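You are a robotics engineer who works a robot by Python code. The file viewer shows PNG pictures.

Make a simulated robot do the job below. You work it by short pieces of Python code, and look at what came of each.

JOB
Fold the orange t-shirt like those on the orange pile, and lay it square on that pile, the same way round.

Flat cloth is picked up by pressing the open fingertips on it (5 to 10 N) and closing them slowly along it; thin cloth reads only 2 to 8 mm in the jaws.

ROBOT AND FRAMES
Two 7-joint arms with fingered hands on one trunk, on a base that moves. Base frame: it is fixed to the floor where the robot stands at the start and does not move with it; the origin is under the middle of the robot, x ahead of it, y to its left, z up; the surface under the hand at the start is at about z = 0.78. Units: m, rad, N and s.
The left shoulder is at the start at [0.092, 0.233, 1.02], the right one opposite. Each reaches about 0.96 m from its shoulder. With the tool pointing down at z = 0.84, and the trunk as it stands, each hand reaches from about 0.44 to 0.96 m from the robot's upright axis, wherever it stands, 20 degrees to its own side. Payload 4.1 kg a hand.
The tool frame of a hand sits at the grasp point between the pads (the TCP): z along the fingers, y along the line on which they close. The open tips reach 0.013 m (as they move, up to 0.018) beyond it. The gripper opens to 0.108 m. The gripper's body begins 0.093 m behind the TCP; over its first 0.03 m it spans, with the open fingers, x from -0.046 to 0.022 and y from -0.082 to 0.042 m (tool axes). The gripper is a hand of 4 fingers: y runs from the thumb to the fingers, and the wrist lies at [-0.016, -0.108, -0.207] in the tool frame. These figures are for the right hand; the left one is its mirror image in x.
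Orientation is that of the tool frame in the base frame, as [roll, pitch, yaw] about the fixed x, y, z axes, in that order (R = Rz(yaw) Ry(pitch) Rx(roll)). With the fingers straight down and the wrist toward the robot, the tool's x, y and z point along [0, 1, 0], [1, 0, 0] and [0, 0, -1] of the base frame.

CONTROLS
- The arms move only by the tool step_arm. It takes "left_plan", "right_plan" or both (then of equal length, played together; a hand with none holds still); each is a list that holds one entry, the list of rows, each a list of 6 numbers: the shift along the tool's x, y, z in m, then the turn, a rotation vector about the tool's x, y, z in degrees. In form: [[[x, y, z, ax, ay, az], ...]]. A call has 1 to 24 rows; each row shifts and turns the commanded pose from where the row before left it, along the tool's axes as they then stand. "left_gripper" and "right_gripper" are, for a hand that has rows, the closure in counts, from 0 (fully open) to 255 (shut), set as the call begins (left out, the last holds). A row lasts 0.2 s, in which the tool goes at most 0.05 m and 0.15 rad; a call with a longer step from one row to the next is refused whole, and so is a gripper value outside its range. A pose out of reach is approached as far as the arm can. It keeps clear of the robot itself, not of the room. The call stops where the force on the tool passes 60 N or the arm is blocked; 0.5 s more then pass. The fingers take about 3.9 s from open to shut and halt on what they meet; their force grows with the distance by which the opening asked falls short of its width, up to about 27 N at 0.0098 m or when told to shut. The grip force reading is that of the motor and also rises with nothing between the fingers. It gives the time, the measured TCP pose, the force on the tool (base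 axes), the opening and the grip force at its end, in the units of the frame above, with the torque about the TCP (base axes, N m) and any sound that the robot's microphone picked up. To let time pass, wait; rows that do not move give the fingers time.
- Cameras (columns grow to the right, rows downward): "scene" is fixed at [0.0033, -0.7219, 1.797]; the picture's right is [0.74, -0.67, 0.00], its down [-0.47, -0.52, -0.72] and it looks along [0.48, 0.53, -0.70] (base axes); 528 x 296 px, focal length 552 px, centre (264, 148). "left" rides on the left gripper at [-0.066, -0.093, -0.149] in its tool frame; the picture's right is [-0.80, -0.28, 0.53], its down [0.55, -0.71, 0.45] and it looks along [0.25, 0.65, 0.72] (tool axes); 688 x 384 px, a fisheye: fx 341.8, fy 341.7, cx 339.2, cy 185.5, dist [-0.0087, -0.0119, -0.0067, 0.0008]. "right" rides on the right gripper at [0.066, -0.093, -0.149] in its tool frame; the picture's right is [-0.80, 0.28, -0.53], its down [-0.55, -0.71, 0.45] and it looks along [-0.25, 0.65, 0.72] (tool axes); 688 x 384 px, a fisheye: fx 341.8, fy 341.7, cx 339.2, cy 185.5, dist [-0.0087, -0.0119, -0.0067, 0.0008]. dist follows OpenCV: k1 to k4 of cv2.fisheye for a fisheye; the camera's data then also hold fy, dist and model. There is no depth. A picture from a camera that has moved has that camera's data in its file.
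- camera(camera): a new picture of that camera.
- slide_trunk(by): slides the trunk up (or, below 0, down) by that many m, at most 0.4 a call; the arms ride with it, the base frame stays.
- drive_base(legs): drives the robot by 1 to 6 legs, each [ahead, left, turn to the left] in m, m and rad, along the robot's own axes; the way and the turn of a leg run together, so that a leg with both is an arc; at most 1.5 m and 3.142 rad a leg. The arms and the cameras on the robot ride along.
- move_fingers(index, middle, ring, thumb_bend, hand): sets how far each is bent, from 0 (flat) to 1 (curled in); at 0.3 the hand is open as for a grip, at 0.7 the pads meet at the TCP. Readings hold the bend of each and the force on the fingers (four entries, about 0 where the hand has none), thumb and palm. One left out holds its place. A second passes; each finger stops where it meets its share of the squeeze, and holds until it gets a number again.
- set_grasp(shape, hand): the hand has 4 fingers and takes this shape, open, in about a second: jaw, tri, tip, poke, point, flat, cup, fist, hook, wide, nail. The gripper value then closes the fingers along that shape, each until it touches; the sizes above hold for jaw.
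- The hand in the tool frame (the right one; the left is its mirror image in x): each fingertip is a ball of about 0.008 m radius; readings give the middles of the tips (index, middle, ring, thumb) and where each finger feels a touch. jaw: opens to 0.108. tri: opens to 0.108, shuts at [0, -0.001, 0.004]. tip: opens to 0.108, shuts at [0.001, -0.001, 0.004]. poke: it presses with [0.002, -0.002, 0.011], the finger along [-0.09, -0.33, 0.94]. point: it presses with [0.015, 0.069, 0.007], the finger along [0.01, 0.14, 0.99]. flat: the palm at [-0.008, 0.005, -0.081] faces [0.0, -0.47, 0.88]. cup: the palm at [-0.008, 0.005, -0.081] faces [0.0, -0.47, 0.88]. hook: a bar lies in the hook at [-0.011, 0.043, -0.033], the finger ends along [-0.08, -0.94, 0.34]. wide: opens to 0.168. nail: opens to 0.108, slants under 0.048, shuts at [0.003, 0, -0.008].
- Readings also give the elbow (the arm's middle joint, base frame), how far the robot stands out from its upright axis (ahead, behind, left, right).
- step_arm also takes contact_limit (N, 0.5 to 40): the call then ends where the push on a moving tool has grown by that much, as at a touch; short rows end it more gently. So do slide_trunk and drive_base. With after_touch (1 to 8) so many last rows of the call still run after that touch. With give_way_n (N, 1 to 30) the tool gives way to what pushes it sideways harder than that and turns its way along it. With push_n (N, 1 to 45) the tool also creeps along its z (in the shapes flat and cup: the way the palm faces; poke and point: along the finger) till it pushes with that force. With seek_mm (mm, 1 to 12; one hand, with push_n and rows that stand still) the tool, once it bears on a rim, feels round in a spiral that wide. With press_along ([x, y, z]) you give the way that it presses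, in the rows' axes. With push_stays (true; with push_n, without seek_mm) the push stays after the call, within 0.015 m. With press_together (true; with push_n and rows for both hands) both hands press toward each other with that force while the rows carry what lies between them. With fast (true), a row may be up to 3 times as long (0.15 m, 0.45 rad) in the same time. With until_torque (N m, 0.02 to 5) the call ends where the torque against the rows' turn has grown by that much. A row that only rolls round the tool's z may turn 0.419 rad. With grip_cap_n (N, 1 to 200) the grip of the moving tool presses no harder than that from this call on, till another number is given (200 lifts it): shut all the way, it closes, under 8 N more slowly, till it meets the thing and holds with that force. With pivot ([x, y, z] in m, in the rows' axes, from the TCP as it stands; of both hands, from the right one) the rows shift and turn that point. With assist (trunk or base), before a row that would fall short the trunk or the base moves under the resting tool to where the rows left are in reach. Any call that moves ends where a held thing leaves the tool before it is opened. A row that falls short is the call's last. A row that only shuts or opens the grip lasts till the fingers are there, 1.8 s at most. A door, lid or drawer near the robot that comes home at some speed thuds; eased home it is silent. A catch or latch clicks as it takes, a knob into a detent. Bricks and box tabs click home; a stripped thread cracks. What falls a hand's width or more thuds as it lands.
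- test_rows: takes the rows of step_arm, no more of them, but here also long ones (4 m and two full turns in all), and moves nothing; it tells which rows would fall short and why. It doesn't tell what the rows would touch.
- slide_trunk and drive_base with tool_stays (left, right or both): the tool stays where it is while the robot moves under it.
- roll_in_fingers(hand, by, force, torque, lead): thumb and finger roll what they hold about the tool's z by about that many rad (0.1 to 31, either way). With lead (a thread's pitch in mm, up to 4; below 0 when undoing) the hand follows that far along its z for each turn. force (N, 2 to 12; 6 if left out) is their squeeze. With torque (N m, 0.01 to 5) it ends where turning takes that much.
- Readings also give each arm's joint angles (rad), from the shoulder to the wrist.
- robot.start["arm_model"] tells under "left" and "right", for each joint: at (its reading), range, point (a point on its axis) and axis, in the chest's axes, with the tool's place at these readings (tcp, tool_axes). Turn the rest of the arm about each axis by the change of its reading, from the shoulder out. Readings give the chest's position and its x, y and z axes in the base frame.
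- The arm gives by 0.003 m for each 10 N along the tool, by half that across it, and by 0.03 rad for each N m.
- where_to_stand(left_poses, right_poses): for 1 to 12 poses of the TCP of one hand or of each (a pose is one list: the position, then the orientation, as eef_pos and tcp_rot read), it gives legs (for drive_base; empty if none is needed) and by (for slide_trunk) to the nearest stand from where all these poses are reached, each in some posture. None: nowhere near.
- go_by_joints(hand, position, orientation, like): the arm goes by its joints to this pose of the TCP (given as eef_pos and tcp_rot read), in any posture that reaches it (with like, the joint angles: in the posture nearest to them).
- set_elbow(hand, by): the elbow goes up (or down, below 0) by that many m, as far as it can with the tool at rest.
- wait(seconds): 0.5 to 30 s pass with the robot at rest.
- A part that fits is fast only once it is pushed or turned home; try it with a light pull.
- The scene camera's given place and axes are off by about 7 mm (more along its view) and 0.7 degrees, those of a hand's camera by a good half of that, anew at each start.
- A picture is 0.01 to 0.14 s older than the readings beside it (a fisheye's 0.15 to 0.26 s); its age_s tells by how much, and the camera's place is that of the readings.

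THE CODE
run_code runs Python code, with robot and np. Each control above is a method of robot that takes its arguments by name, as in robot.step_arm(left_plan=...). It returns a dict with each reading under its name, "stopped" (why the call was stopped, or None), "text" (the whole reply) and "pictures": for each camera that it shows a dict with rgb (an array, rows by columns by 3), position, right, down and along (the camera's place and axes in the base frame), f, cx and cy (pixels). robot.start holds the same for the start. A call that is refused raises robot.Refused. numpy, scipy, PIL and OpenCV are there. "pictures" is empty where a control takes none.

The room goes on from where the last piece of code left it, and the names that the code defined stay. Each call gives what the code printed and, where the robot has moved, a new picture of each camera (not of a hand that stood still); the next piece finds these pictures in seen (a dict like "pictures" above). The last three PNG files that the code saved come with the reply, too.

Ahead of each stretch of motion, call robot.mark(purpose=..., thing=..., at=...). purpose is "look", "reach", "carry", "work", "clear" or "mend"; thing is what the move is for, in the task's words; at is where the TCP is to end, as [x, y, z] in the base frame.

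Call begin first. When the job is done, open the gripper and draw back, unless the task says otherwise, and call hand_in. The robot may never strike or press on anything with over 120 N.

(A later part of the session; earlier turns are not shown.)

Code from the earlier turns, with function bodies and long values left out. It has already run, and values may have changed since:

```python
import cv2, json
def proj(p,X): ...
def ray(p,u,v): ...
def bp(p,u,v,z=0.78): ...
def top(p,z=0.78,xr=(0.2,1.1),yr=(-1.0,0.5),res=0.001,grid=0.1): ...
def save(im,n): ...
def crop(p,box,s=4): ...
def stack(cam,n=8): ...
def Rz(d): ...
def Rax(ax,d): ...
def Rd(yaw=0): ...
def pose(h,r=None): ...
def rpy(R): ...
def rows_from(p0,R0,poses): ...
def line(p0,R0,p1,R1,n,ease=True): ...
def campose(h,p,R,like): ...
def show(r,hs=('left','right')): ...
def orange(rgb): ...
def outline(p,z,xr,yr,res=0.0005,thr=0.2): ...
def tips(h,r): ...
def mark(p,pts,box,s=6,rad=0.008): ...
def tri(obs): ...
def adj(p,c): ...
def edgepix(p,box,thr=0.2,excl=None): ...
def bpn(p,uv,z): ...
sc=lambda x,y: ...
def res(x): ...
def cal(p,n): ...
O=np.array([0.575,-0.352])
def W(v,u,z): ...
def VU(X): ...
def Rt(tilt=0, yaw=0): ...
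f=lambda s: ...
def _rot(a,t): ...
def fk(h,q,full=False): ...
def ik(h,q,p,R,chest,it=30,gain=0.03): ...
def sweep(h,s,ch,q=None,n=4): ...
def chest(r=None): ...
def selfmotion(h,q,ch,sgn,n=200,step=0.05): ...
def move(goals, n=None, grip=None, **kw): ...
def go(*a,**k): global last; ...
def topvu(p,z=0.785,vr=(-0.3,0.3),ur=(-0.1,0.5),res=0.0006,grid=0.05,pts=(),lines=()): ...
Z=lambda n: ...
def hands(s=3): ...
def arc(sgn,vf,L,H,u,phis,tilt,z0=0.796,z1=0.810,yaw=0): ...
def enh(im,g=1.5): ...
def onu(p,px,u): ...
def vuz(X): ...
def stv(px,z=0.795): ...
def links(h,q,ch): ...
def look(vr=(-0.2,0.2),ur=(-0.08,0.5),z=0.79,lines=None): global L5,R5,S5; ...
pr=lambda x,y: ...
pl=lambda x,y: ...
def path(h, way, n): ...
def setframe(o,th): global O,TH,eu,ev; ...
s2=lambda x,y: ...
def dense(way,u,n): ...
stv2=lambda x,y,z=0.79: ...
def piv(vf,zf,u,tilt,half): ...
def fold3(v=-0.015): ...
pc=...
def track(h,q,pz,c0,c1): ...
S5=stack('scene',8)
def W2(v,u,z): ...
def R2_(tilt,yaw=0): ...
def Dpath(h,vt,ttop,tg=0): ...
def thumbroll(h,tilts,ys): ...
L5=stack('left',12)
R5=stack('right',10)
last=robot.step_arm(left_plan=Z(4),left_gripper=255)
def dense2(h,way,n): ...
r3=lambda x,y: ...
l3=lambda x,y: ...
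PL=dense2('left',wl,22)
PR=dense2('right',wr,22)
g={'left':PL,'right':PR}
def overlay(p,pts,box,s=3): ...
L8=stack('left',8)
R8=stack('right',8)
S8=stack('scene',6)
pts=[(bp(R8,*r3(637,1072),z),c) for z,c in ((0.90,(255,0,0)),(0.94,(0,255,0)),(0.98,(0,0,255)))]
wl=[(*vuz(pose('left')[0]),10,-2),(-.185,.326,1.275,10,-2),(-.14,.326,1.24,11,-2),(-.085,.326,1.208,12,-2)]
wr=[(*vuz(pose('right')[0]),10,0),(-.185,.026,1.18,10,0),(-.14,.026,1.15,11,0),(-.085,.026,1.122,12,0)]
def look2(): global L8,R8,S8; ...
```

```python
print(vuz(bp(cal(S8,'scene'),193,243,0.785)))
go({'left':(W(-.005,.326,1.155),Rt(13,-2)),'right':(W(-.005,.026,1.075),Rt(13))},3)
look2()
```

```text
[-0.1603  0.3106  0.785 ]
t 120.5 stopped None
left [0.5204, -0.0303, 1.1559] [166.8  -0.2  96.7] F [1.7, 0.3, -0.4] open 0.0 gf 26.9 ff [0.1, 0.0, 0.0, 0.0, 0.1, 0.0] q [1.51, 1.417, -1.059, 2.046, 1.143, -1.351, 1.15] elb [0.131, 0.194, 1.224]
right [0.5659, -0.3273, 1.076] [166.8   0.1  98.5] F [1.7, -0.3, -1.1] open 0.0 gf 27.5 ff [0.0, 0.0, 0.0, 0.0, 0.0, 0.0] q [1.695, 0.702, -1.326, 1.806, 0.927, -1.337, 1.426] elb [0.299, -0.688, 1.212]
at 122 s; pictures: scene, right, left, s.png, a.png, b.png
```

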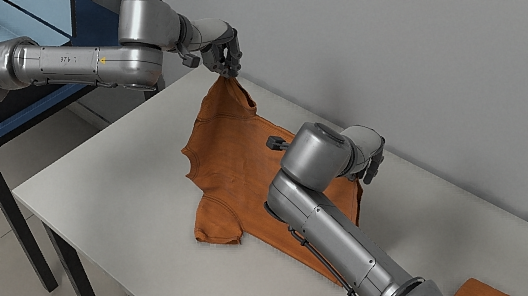

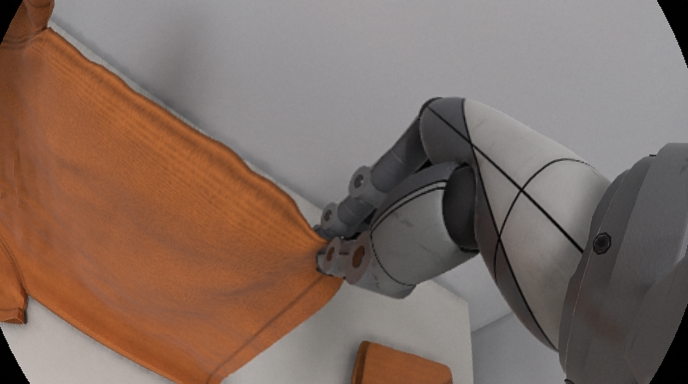

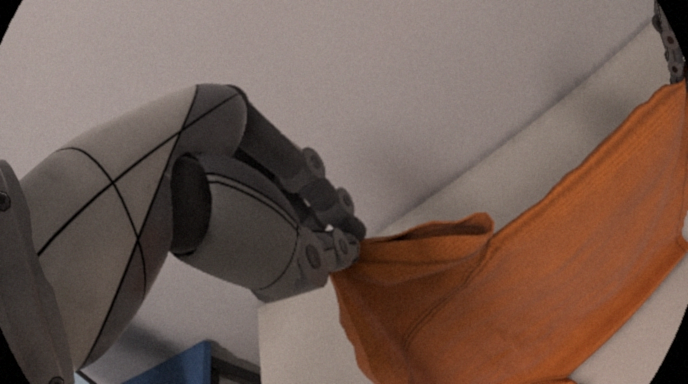

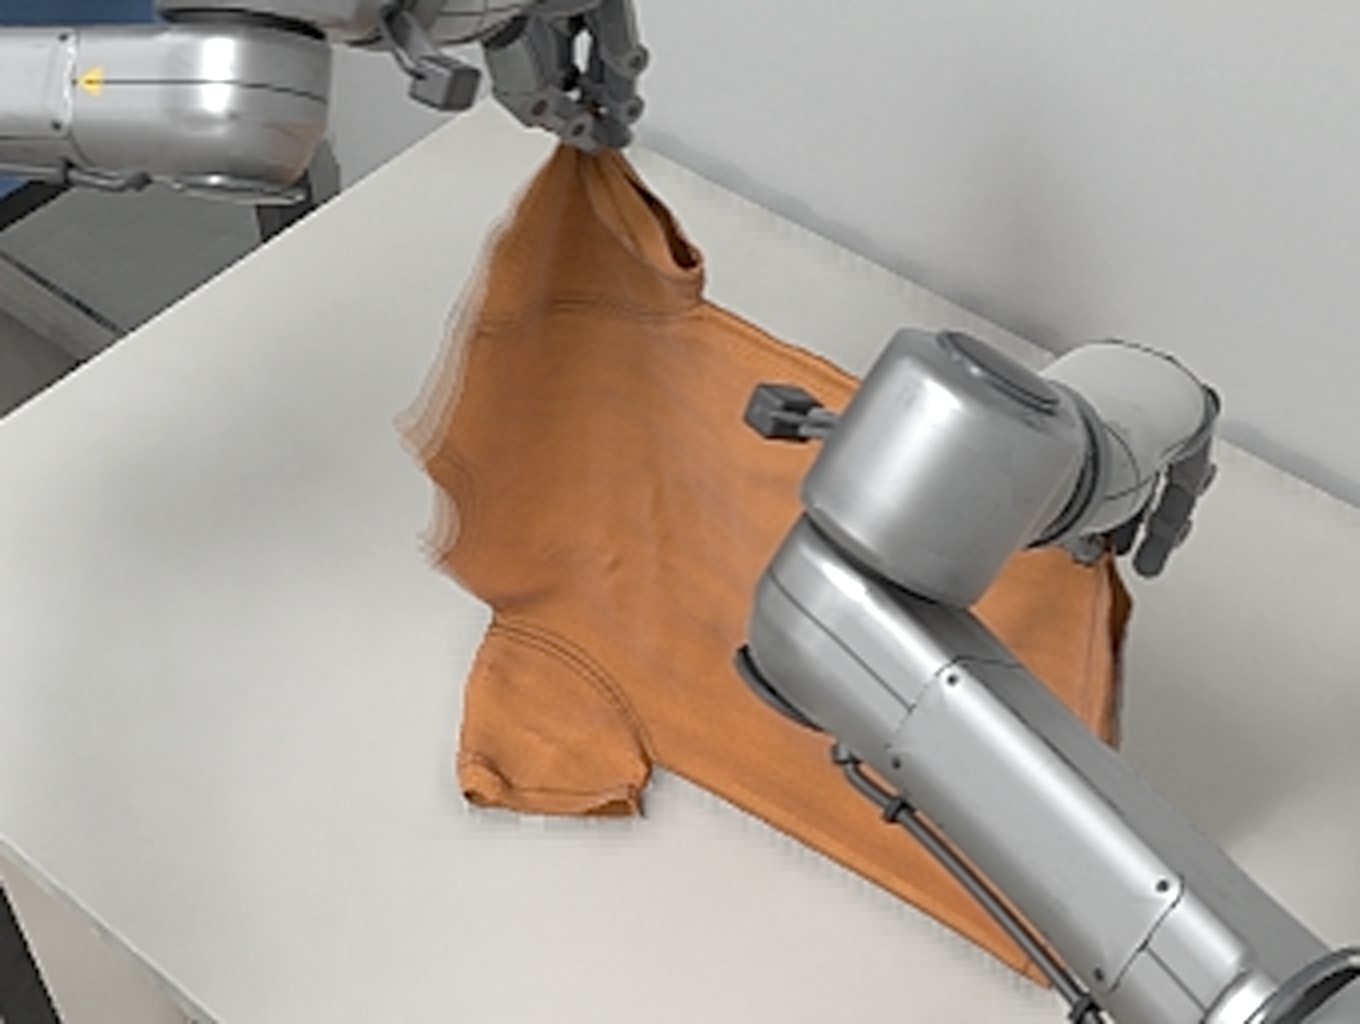

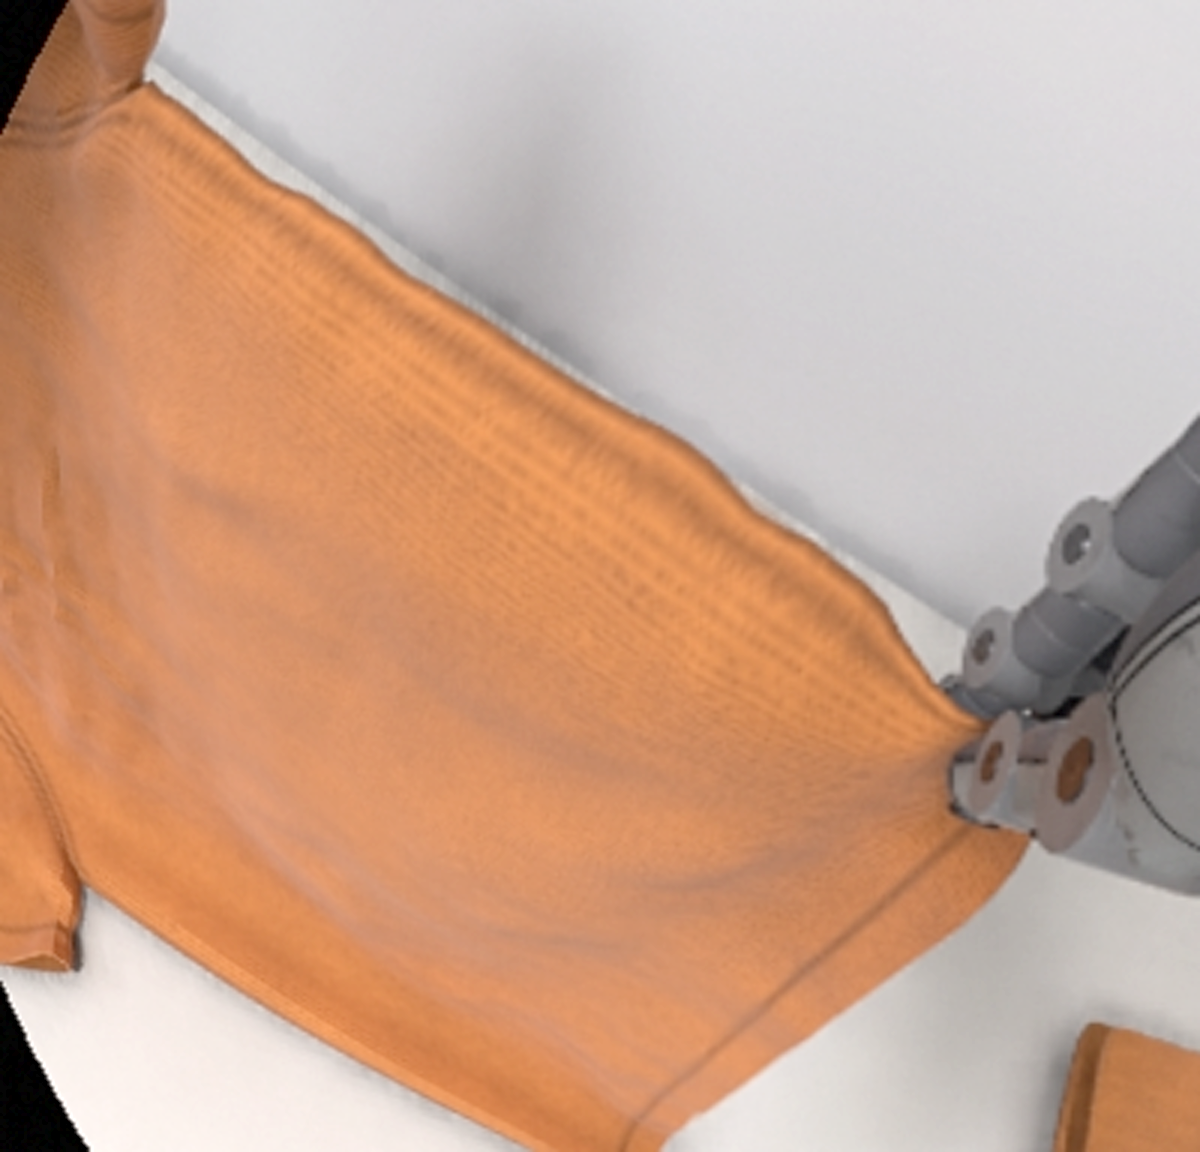

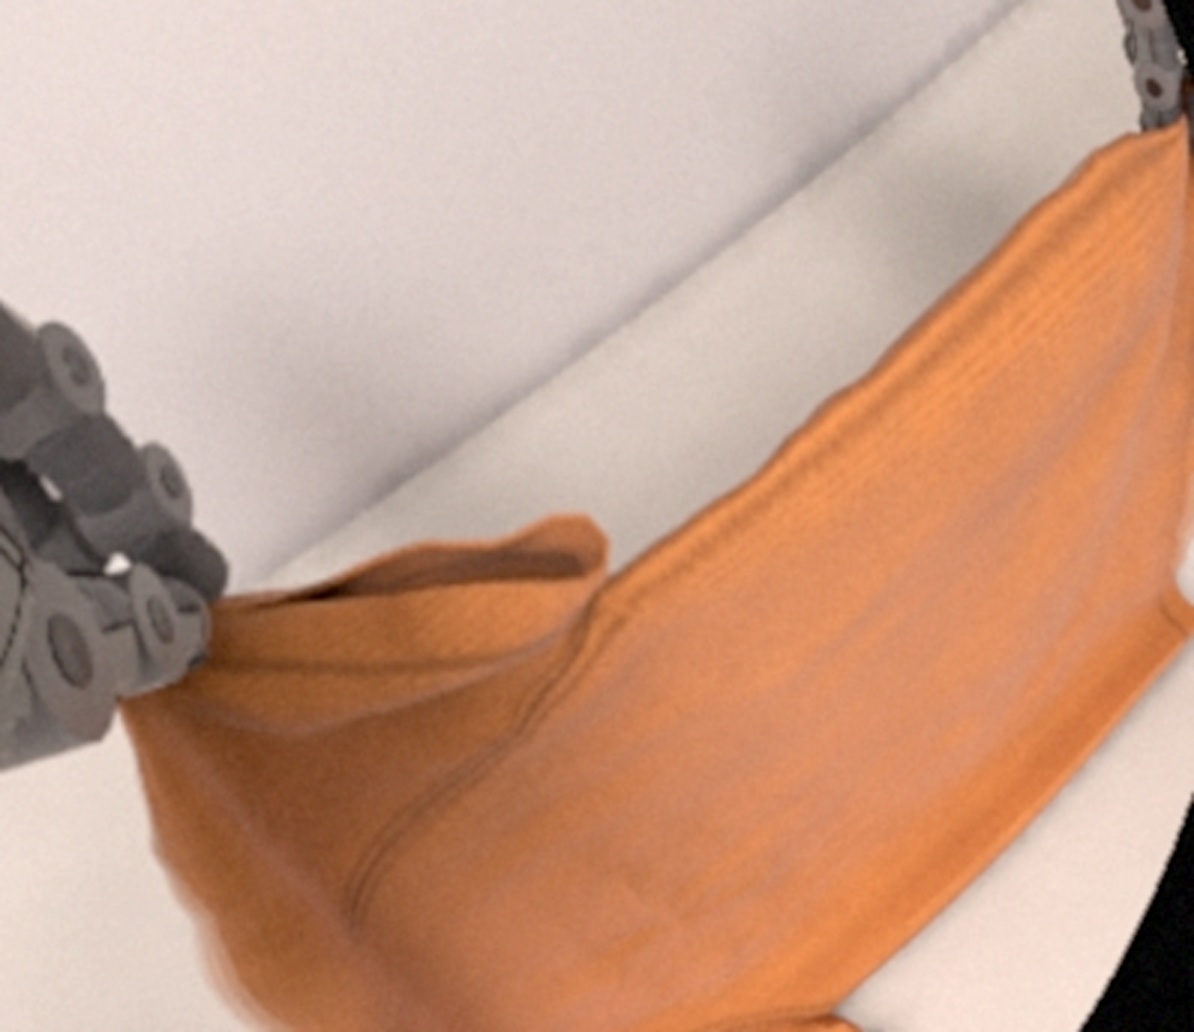

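```python
Sc=cal(S8,'scene'); s4=lambda x,y:(80+x/4-.5,40+y/4-.5)
print('armpit',vuz(bp(Sc,*s4(655,762),0.786)),vuz(bp(R8,*r3(82,885),0.786)),'hem',vuz(bp(Sc,*s4(1052,990),0.786)),'edge',vuz(bp(R8,*r3(520,1148),0.786)),'tip',vuz(bp(Sc,*s4(465,805),0.786)))
ch=chest()
for h in ('left','right'): print(h,last[h+'_joint angles'])
```

```text
armpit [-0.063   0.2467  0.786 ] [-0.0615  0.2434  0.786 ] hem [-0.0436 -0.0097  0.786 ] edge [-0.0448  0.0427  0.786 ] tip [-0.1525  0.3095  0.786 ]
left [1.51, 1.417, -1.059, 2.046, 1.143, -1.351, 1.15]
right [1.695, 0.702, -1.326, 1.806, 0.927, -1.337, 1.426]
at 122 s; pictures: none, as the robot has not moved
```

```python
setframe(W(.1225,.0024,0)[:2],12.9); print(O,vuz(pose('left')[0]),vuz(pose('right')[0]))
def rest(h):
    if h=='left':
        return [pose(h),(W(.17,.332,.885),Rt(18)),(W(.07,.332,.91),Rt(28)),(W(-.04,.332,.83),Rt(38)),(W(-.222,.33,.795),Rt()),(W(-.01,.33,.835),Rt(-57)),(W(.06,.32,.82),Rt(8)),(W(0,.39,.80),Rt(0,-90)),(W(0,.22,.955),Rt(-35,-90)),(W(0,.045,.85),Rt(-60,-90)),(W(0,.21,.80),Rt(0,-90)),(pc+[-.015,.09,.82],Rt(0,-92))]
    return [pose(h),(W(.128,.027,.82),Rt(18)),(W(.09,.027,.84),Rt(28)),(W(.045,.027,.817),Rt(38)),(W(-.138,.027,.795),Rt()),(W(-.05,.027,.823),Rt(-57)),(W(.02,.027,.82),Rt(8)),(W(0,-.1,.90),Rt(0,70)),(W(0,.02,.80),Rt(0,90)),(pc+[.015,-.09,.82],Rt(0,88))]
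out=[]
for bx in (-0.02,0.03,0.08):
  for by in (-0.30,-0.36,-0.42,-0.48):
    for cz in (1.10,1.18,1.26):
        c2=(np.array([bx,by,cz]),np.eye(3)); o=[]
        for h in ('left','right'):
            q,e,m=track(h,np.array(last[h+'_joint angles']),pose(h),ch,c2); oo=sweep(h,rest(h),c2,q,n=3); o+=oo
            if h=='left': fl=links(h,oo[3][2],c2)['fore'][2]
            else: fr=links(h,oo[3][2],c2)['fore'][2]
        out.append((max(a[0] for a in o),min(a[1] for a in o),bx,by,cz,[round(float(a[1]),2) for a in o],round(fl,3),round(fr,3),[round(float(a[0]),2) for a in o]))
for r in sorted(out,key=lambda r:r[0]*10-r[1])[:10]: print(np.round(r[:5],3),*r[5:8],r[8] if r[0]>0.005 else '')
```

```text
[ 0.6958 -0.3313] [-0.1037  0.3326  1.1559] [-0.1257  0.0329  1.076 ]
[ 0.021  0.023  0.08  -0.48   1.18 ] [0.02, 0.82, 0.5, 0.48, 0.06, 0.34, 0.57, 0.17, 0.21, 0.38, 1.0, 0.51, 0.29, 0.47, 0.55, 0.55, 0.38, 0.14, 0.43, 0.88, 0.59, 0.77] 0.873 0.855 [0.02, 0.0, 0.0, 0.0, 0.0, 0.0, 0.0, 0.0, 0.0, 0.0, 0.0, 0.0, 0.0, 0.0, 0.0, 0.0, 0.0, 0.01, 0.0, 0.0, 0.0, 0.0]
[ 0.028  0.042 -0.02  -0.3    1.18 ] [0.04, 0.97, 0.59, 0.51, 0.04, 0.16, 0.72, 0.8, 0.64, 0.31, 0.97, 0.25, 0.19, 0.77, 0.87, 0.88, 0.49, 0.18, 0.15, 0.33, 0.51, 0.27] 0.864 0.852 [0.01, 0.0, 0.0, 0.0, 0.0, 0.0, 0.0, 0.0, 0.0, 0.03, 0.0, 0.0, 0.0, 0.0, 0.0, 0.0, 0.0, 0.01, 0.0, 0.0, 0.0, 0.02]
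[ 0.031  0.02  -0.02  -0.36   1.18 ] [0.02, 1.04, 0.62, 0.53, 0.04, 0.22, 0.75, 0.72, 0.63, 0.33, 0.9, 0.52, 0.28, 0.63, 0.75, 0.77, 0.58, 0.17, 0.15, 0.42, 0.5, 0.3] 0.864 0.853 [0.0, 0.0, 0.0, 0.0, 0.0, 0.0, 0.0, 0.0, 0.0, 0.0, 0.0, 0.0, 0.0, 0.0, 0.0, 0.0, 0.0, 0.03, 0.0, 0.0, 0.0, 0.0]
[ 0.034  0.02  -0.02  -0.3    1.1  ] [0.06, 0.88, 0.46, 0.3, 0.02, 0.05, 0.03, 0.12, 0.08, 0.03, 0.11, 0.02, 0.22, 0.87, 0.96, 0.92, 0.36, 0.24, 0.83, 0.71, 0.83, 0.22] 0.866 0.851 [0.0, 0.0, 0.0, 0.0, 0.0, 0.0, 0.0, 0.0, 0.0, 0.03, 0.0, 0.03, 0.0, 0.0, 0.0, 0.0, 0.0, 0.0, 0.0, 0.0, 0.0, 0.0]
[ 0.039  0.036  0.03  -0.48   1.18 ] [0.04, 1.0, 0.63, 0.56, 0.1, 0.36, 0.71, 0.17, 0.19, 0.36, 1.02, 0.68, 0.4, 0.39, 0.51, 0.53, 0.49, 0.28, 0.58, 0.88, 0.49, 0.79] 0.874 0.855 [0.0, 0.0, 0.0, 0.0, 0.0, 0.0, 0.0, 0.0, 0.0, 0.0, 0.0, 0.0, 0.0, 0.0, 0.0, 0.0, 0.0, 0.04, 0.0, 0.0, 0.0, 0.0]
[ 0.042  0.051  0.03  -0.36   1.18 ] [0.05, 0.85, 0.47, 0.42, 0.07, 0.07, 0.06, 0.11, 0.21, 0.29, 0.79, 0.58, 0.14, 0.73, 0.81, 0.82, 0.45, 0.34, 0.86, 0.8, 0.82, 0.62] 0.865 0.853 [0.04, 0.0, 0.0, 0.0, 0.02, 0.0, 0.0, 0.0, 0.0, 0.0, 0.0, 0.0, 0.0, 0.0, 0.0, 0.0, 0.0, 0.0, 0.0, 0.0, 0.0, 0.0]
[ 0.041  0.04  -0.02  -0.42   1.1  ] [0.16, 1.0, 0.57, 0.39, 0.04, 0.51, 0.64, 0.28, 0.32, 0.38, 1.01, 0.71, 0.42, 0.56, 0.69, 0.72, 0.53, 0.23, 0.11, 0.37, 0.45, 0.28] 0.867 0.853 [0.0, 0.0, 0.0, 0.0, 0.02, 0.0, 0.0, 0.0, 0.0, 0.0, 0.0, 0.0, 0.0, 0.0, 0.0, 0.0, 0.0, 0.04, 0.0, 0.0, 0.0, 0.0]
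[ 0.045  0.021  0.08  -0.42   1.18 ] [0.02, 0.73, 0.39, 0.39, 0.04, 0.54, 0.51, 0.75, 0.58, 0.35, 1.02, 0.38, 0.14, 0.64, 0.7, 0.7, 0.38, 0.34, 0.75, 0.83, 0.79, 0.7] 0.864 0.855 [0.04, 0.0, 0.0, 0.0, 0.02, 0.0, 0.0, 0.0, 0.0, 0.0, 0.0, 0.0, 0.0, 0.0, 0.0, 0.0, 0.0, 0.0, 0.0, 0.0, 0.0, 0.0]
[ 0.051  0.067 -0.02  -0.42   1.18 ] [0.07, 1.1, 0.68, 0.58, 0.08, 0.32, 0.79, 0.62, 0.65, 0.44, 0.89, 0.68, 0.39, 0.45, 0.6, 0.63, 0.6, 0.34, 0.68, 0.85, 0.33, 0.58] 0.868 0.854 [0.0, 0.0, 0.0, 0.0, 0.0, 0.0, 0.0, 0.0, 0.0, 0.0, 0.0, 0.0, 0.0, 0.0, 0.0, 0.0, 0.0, 0.05, 0.0, 0.0, 0.0, 0.0]
[ 0.049  0.022 -0.02  -0.36   1.26 ] [0.03, 0.96, 0.78, 0.75, 0.26, 0.21, 0.93, 0.91, 0.61, 0.37, 1.03, 0.36, 0.3, 0.47, 0.63, 0.66, 0.74, 0.4, 0.73, 0.16, 0.02, 0.07] 0.87 0.856 [0.01, 0.0, 0.0, 0.0, 0.0, 0.0, 0.0, 0.0, 0.0, 0.02, 0.0, 0.0, 0.0, 0.0, 0.0, 0.0, 0.0, 0.05, 0.0, 0.0, 0.02, 0.02]
at 122 s; pictures: none, as the robot has not moved
```

```python
g={'left':line(*pose('left'),W(.075,.332,.985),Rt(16,-3),9),'right':line(*pose('right'),W(.055,.029,.902),Rt(16),9)}
t=robot.test_rows(**move(g))['text']; print(t[:200])
if t.startswith('every'): go(g)
ch=chest(); out=[]
for bx in (0.0,0.04,0.08):
  for by in (-0.38,-0.44,-0.50):
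    for cz in (1.16,1.22,1.28):
        c2=(np.array([bx,by,cz]),np.eye(3)); o=[]
        for h in ('left','right'):
            q,e,m=track(h,np.array(last[h+'_joint angles']),pose(h),ch,c2); s=rest(h)
            if h=='right': s[5]=(s[5][0],Rt(-50))
            oo=sweep(h,s,c2,q,n=3); o+=oo
        out.append((max(a[0] for a in o),min(a[1] for a in o),bx,by,cz,[round(float(a[1]),2) for a in o],[round(float(a[0]),2) for a in o]))
for r in sorted(out,key=lambda r:r[0]*10-r[1])[:8]: print(np.round(r[:5],3),r[5],r[6] if r[0]>0.005 else '')
look(vr=(-0.3,0.2),z=0.786)
```

```text
every row is in reach
left fingertips at the last pose, as now bent (base frame): [[0.706, 0.001, 0.982], [0.7, 0.019, 0.982], [0.691, 0.035, 0.984], [0.695, 0.005, 0.984]]
right fingertips at the las
t 126.1 stopped None
left [0.6949, 0.008, 0.9843] [164.3   0.1  99.9] F [0.1, 0.4, -1.2] open 0.0 gf 27.2 ff [0.1, 0.1, 0.0, 0.1, 0.1, 0.0] q [1.288, 1.087, -1.199, 1.496, 0.799, -0.984, 1.108] elb [0.22, 0.14, 1.123]
right [0.743, -0.2897, 0.9008] [164.3  -0.3 102.8] F [1.4, -0.4, 0.0] open 0.0 gf 27.2 ff [0.0, 0.0, 0.0, 0.0, 0.0, 0.0] q [1.499, 0.288, -1.452, 0.922, 0.806, -0.768, 1.117] elb [0.321, -0.561, 1.088]
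[ 0.     0.177  0.08  -0.44   1.28 ] [0.47, 0.95, 0.63, 0.7, 0.23, 0.5, 0.73, 0.48, 0.18, 0.33, 1.08, 0.62, 0.62, 0.43, 0.52, 0.53, 0.53, 0.27, 0.57, 0.81, 0.6, 0.79] 
[ 0.     0.168  0.08  -0.38   1.28 ] [0.39, 0.87, 0.55, 0.63, 0.17, 0.48, 0.67, 0.36, 0.17, 0.31, 1.03, 0.58, 0.76, 0.59, 0.66, 0.66, 0.56, 0.4, 0.71, 0.85, 0.75, 0.75] 
[ 0.     0.143  0.04  -0.38   1.28 ] [0.5, 1.01, 0.66, 0.7, 0.21, 0.44, 0.78, 0.24, 0.14, 0.28, 1.03, 0.53, 0.74, 0.52, 0.62, 0.63, 0.63, 0.34, 0.68, 0.89, 0.64, 0.7] 
[ 0.002  0.11   0.04  -0.44   1.22 ] [0.5, 0.96, 0.6, 0.59, 0.11, 0.4, 0.71, 0.16, 0.15, 0.32, 1.02, 0.68, 0.65, 0.45, 0.55, 0.57, 0.48, 0.19, 0.59, 1.02, 0.58, 0.76] 
[ 0.     0.074  0.08  -0.5    1.16 ] [0.44, 0.83, 0.51, 0.47, 0.07, 0.27, 0.57, 0.55, 0.56, 0.4, 0.78, 0.69, 0.58, 0.42, 0.5, 0.5, 0.3, 0.25, 0.56, 0.9, 0.6, 0.79] 
[ 0.    0.07  0.08 -0.44  1.22] [0.39, 0.83, 0.5, 0.52, 0.07, 0.43, 0.59, 0.21, 0.18, 0.34, 1.01, 0.52, 0.67, 0.52, 0.58, 0.59, 0.4, 0.36, 0.64, 0.87, 0.69, 0.76] 
[ 0.002  0.088  0.08  -0.5    1.22 ] [0.49, 0.93, 0.61, 0.63, 0.18, 0.41, 0.68, 0.25, 0.21, 0.37, 1.05, 0.58, 0.53, 0.34, 0.44, 0.45, 0.4, 0.09, 0.47, 0.94, 0.52, 0.85] 
[ 0.     0.044  0.04  -0.38   1.22 ] [0.42, 0.88, 0.53, 0.52, 0.04, 0.39, 0.64, 0.14, 0.16, 0.31, 0.99, 0.61, 0.79, 0.61, 0.69, 0.7, 0.5, 0.39, 0.75, 0.9, 0.74, 0.69]
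at 126 s; pictures: scene, right, left, s.png, a.png, b.png
```

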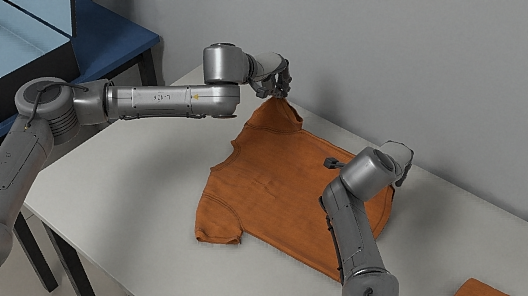

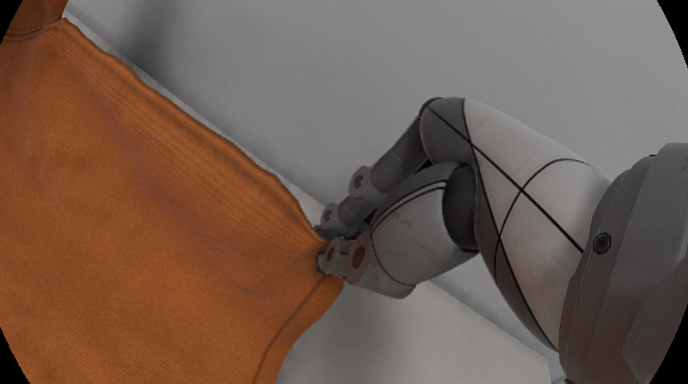

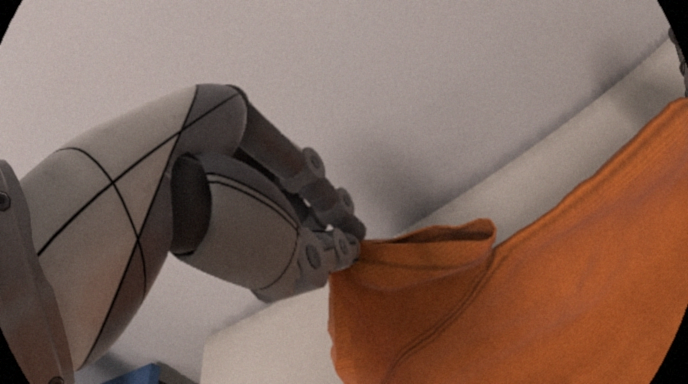

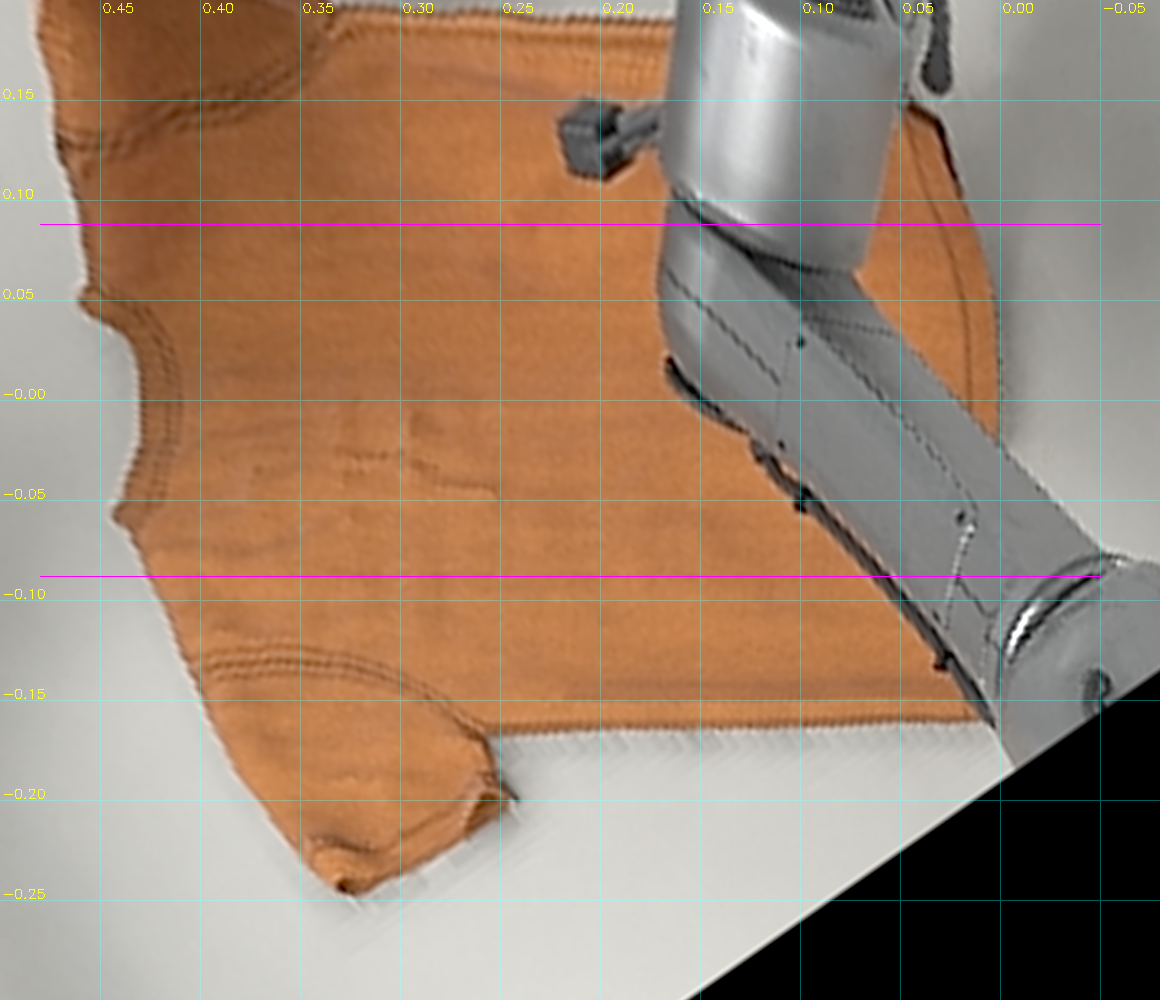

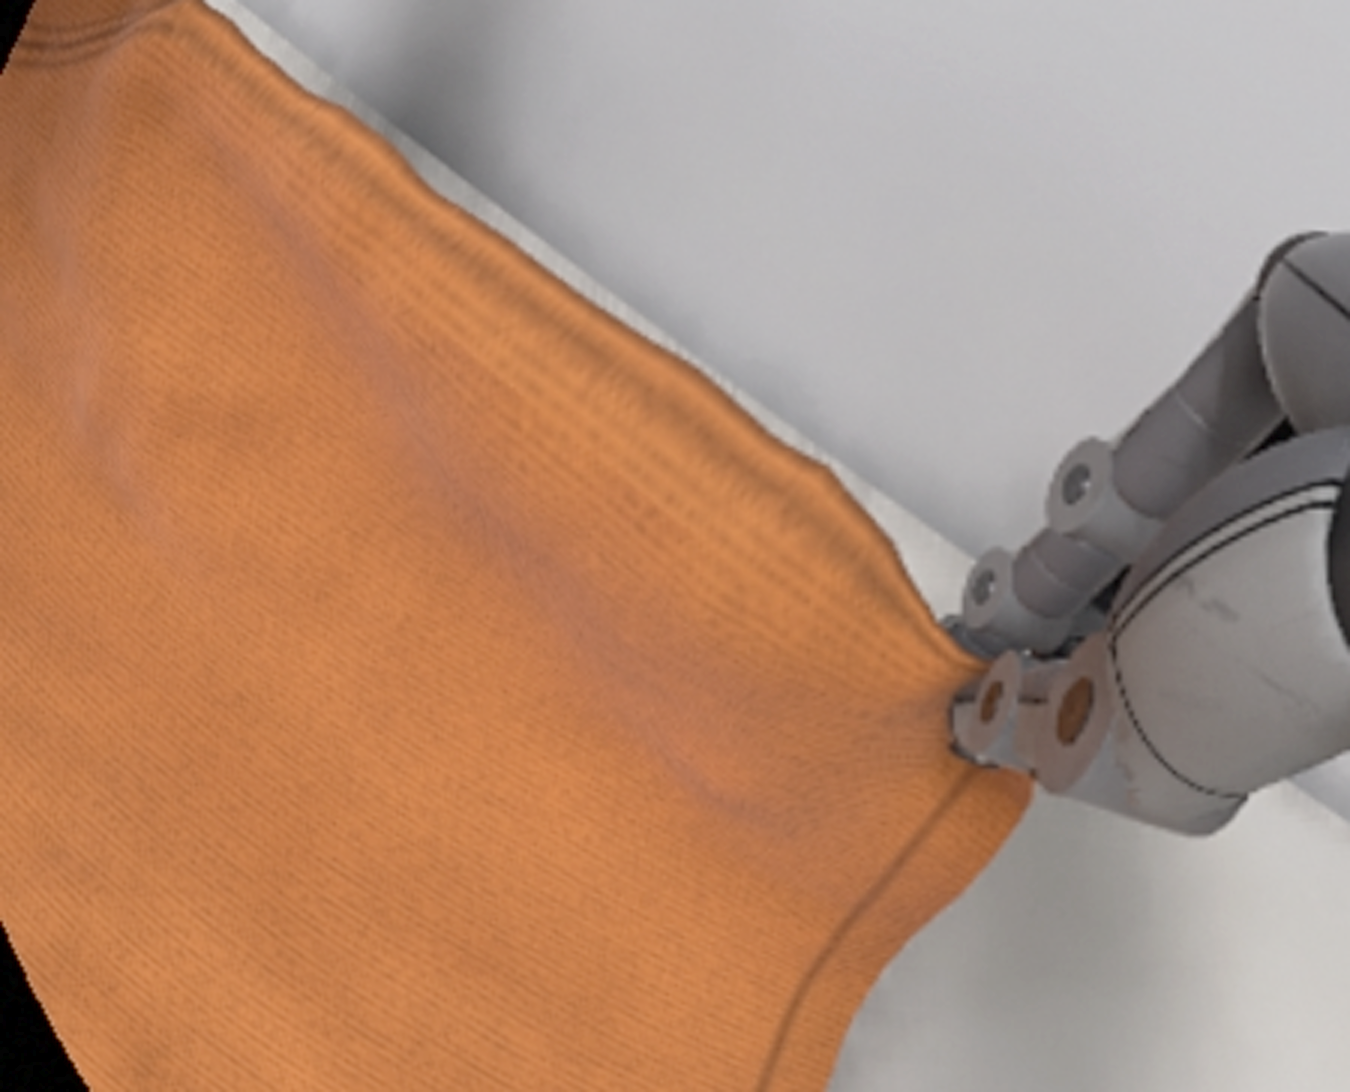

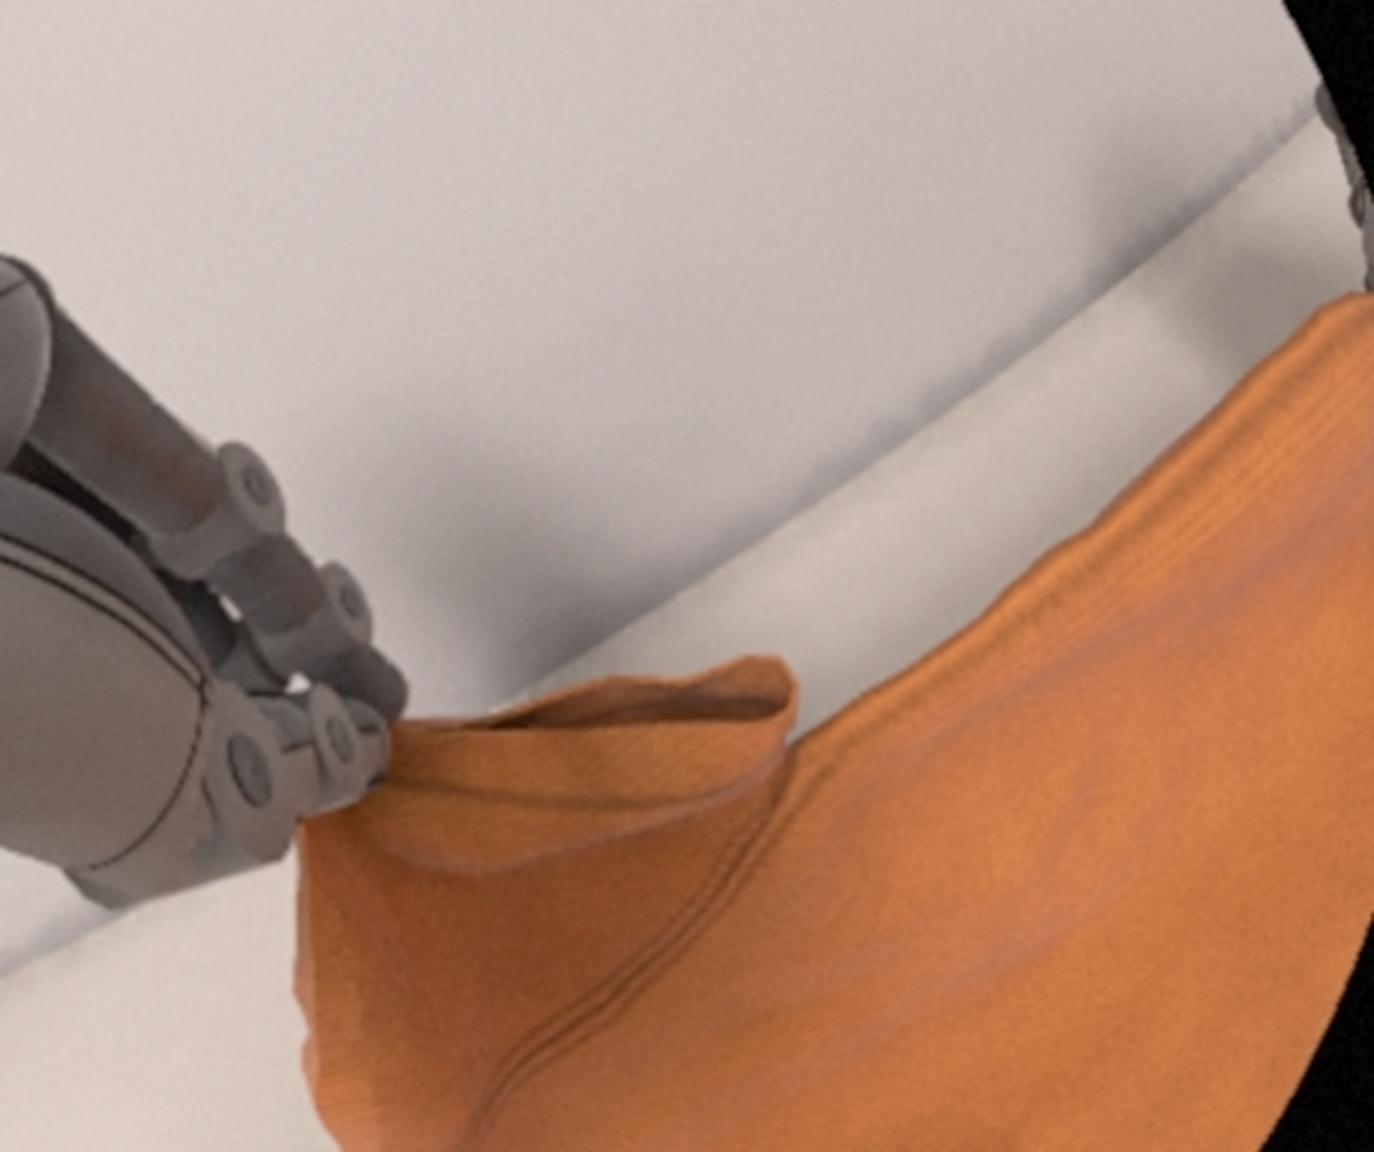

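```python
setframe(W(.006,0,0)[:2],14.2)
rx,ry,_=last['robot x, y, heading']; print(last['robot x, y, heading'])
last=robot.drive_base(legs=[[0.06-rx,-0.43-ry,0.0]],tool_stays='both'); show(last)
last=robot.slide_trunk(by=0.17,tool_stays='both'); show(last); ch=chest(); print(ch[0],vuz(pose('left')[0]),vuz(pose('right')[0]))
```

```text
[-0.1534, -0.3543, 0.004]
t 132.0 stopped None
left [0.6906, 0.0075, 0.984] [164.4   0.1 100. ] F [-0.1, 0.7, 0.0] open 0.0 gf 26.9 ff [0.0, 0.0, 0.1, 0.0, 0.0, 0.0] q [0.991, 1.682, -1.105, 2.192, 0.71, -0.922, 1.363] elb [0.235, 0.172, 1.181]
right [0.7378, -0.2906, 0.9012] [164.3  -0.3 102.8] F [2.3, -2.3, -1.4] open 0.0 gf 27.3 ff [0.0, 0.1, 0.0, 0.0, 0.0, 0.1] q [1.459, 0.398, -1.461, 1.733, 0.515, -1.323, 1.625] elb [0.53, -0.682, 1.086]
t 135.2 stopped None
left [0.6904, 0.0078, 0.9831] [164.4   0.1 100. ] F [1.7, 0.0, -0.7] open 0.0 gf 27.3 ff [0.0, 0.0, 0.0, 0.1, 0.0, 0.0] q [0.682, 1.487, -1.178, 2.042, 0.208, -0.812, 1.63] elb [0.256, 0.172, 1.26]
right [0.7376, -0.2905, 0.9002] [164.3  -0.3 102.9] F [1.2, -1.6, 0.3] open 0.0 gf 26.7 ff [0.1, 0.1, 0.0, 0.1, 0.0, 0.0] q [1.232, 0.279, -1.634, 1.497, 0.236, -1.148, 1.744] elb [0.507, -0.667, 1.152]
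[ 0.0614 -0.429   1.2725] [0.072  0.3302 0.9831] [0.0446 0.0294 0.9002]
at 135 s; pictures: scene, right, left
```

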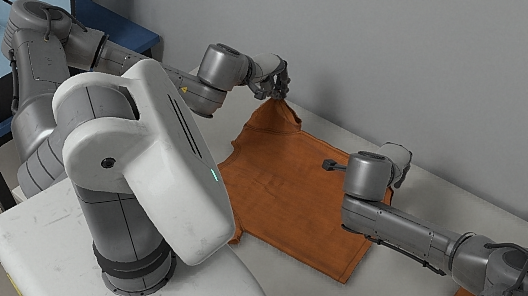

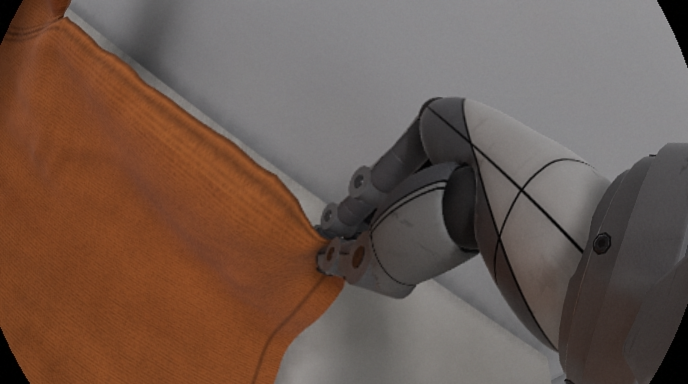

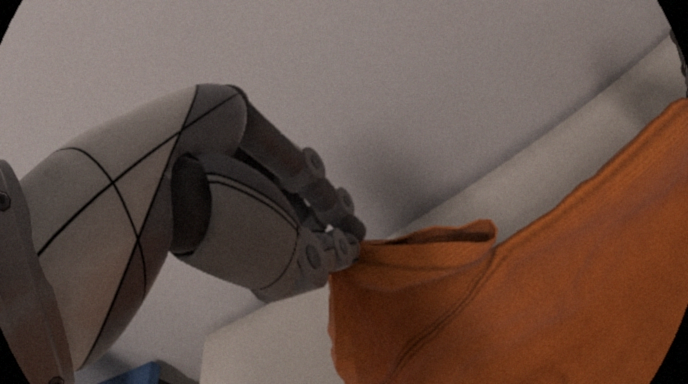

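```python
print(vuz(pose('left')[0]), vuz(pose('right')[0]))
s=robot.camera(camera='scene')
print(s.keys())
```

```text
[0.072  0.3302 0.9831] [0.0446 0.0294 0.9002]
dict_keys(['stopped', 'text', 'taken', 'pictures'])
at 135 s; pictures: none, as the robot has not moved
```

```python
look(vr=(-0.3,0.32),ur=(-0.1,0.52))
save(cv2.resize(S5['rgb'],None,fx=2.5,fy=2.5,interpolation=cv2.INTER_CUBIC),'a.png')
save(np.vstack([cv2.resize(L5['rgb'],None,fx=1.5,fy=1.5),cv2.resize(R5['rgb'],None,fx=1.5,fy=1.5)]),'b.png')
```

```text
at 135 s; pictures: s.png, a.png, b.png
```

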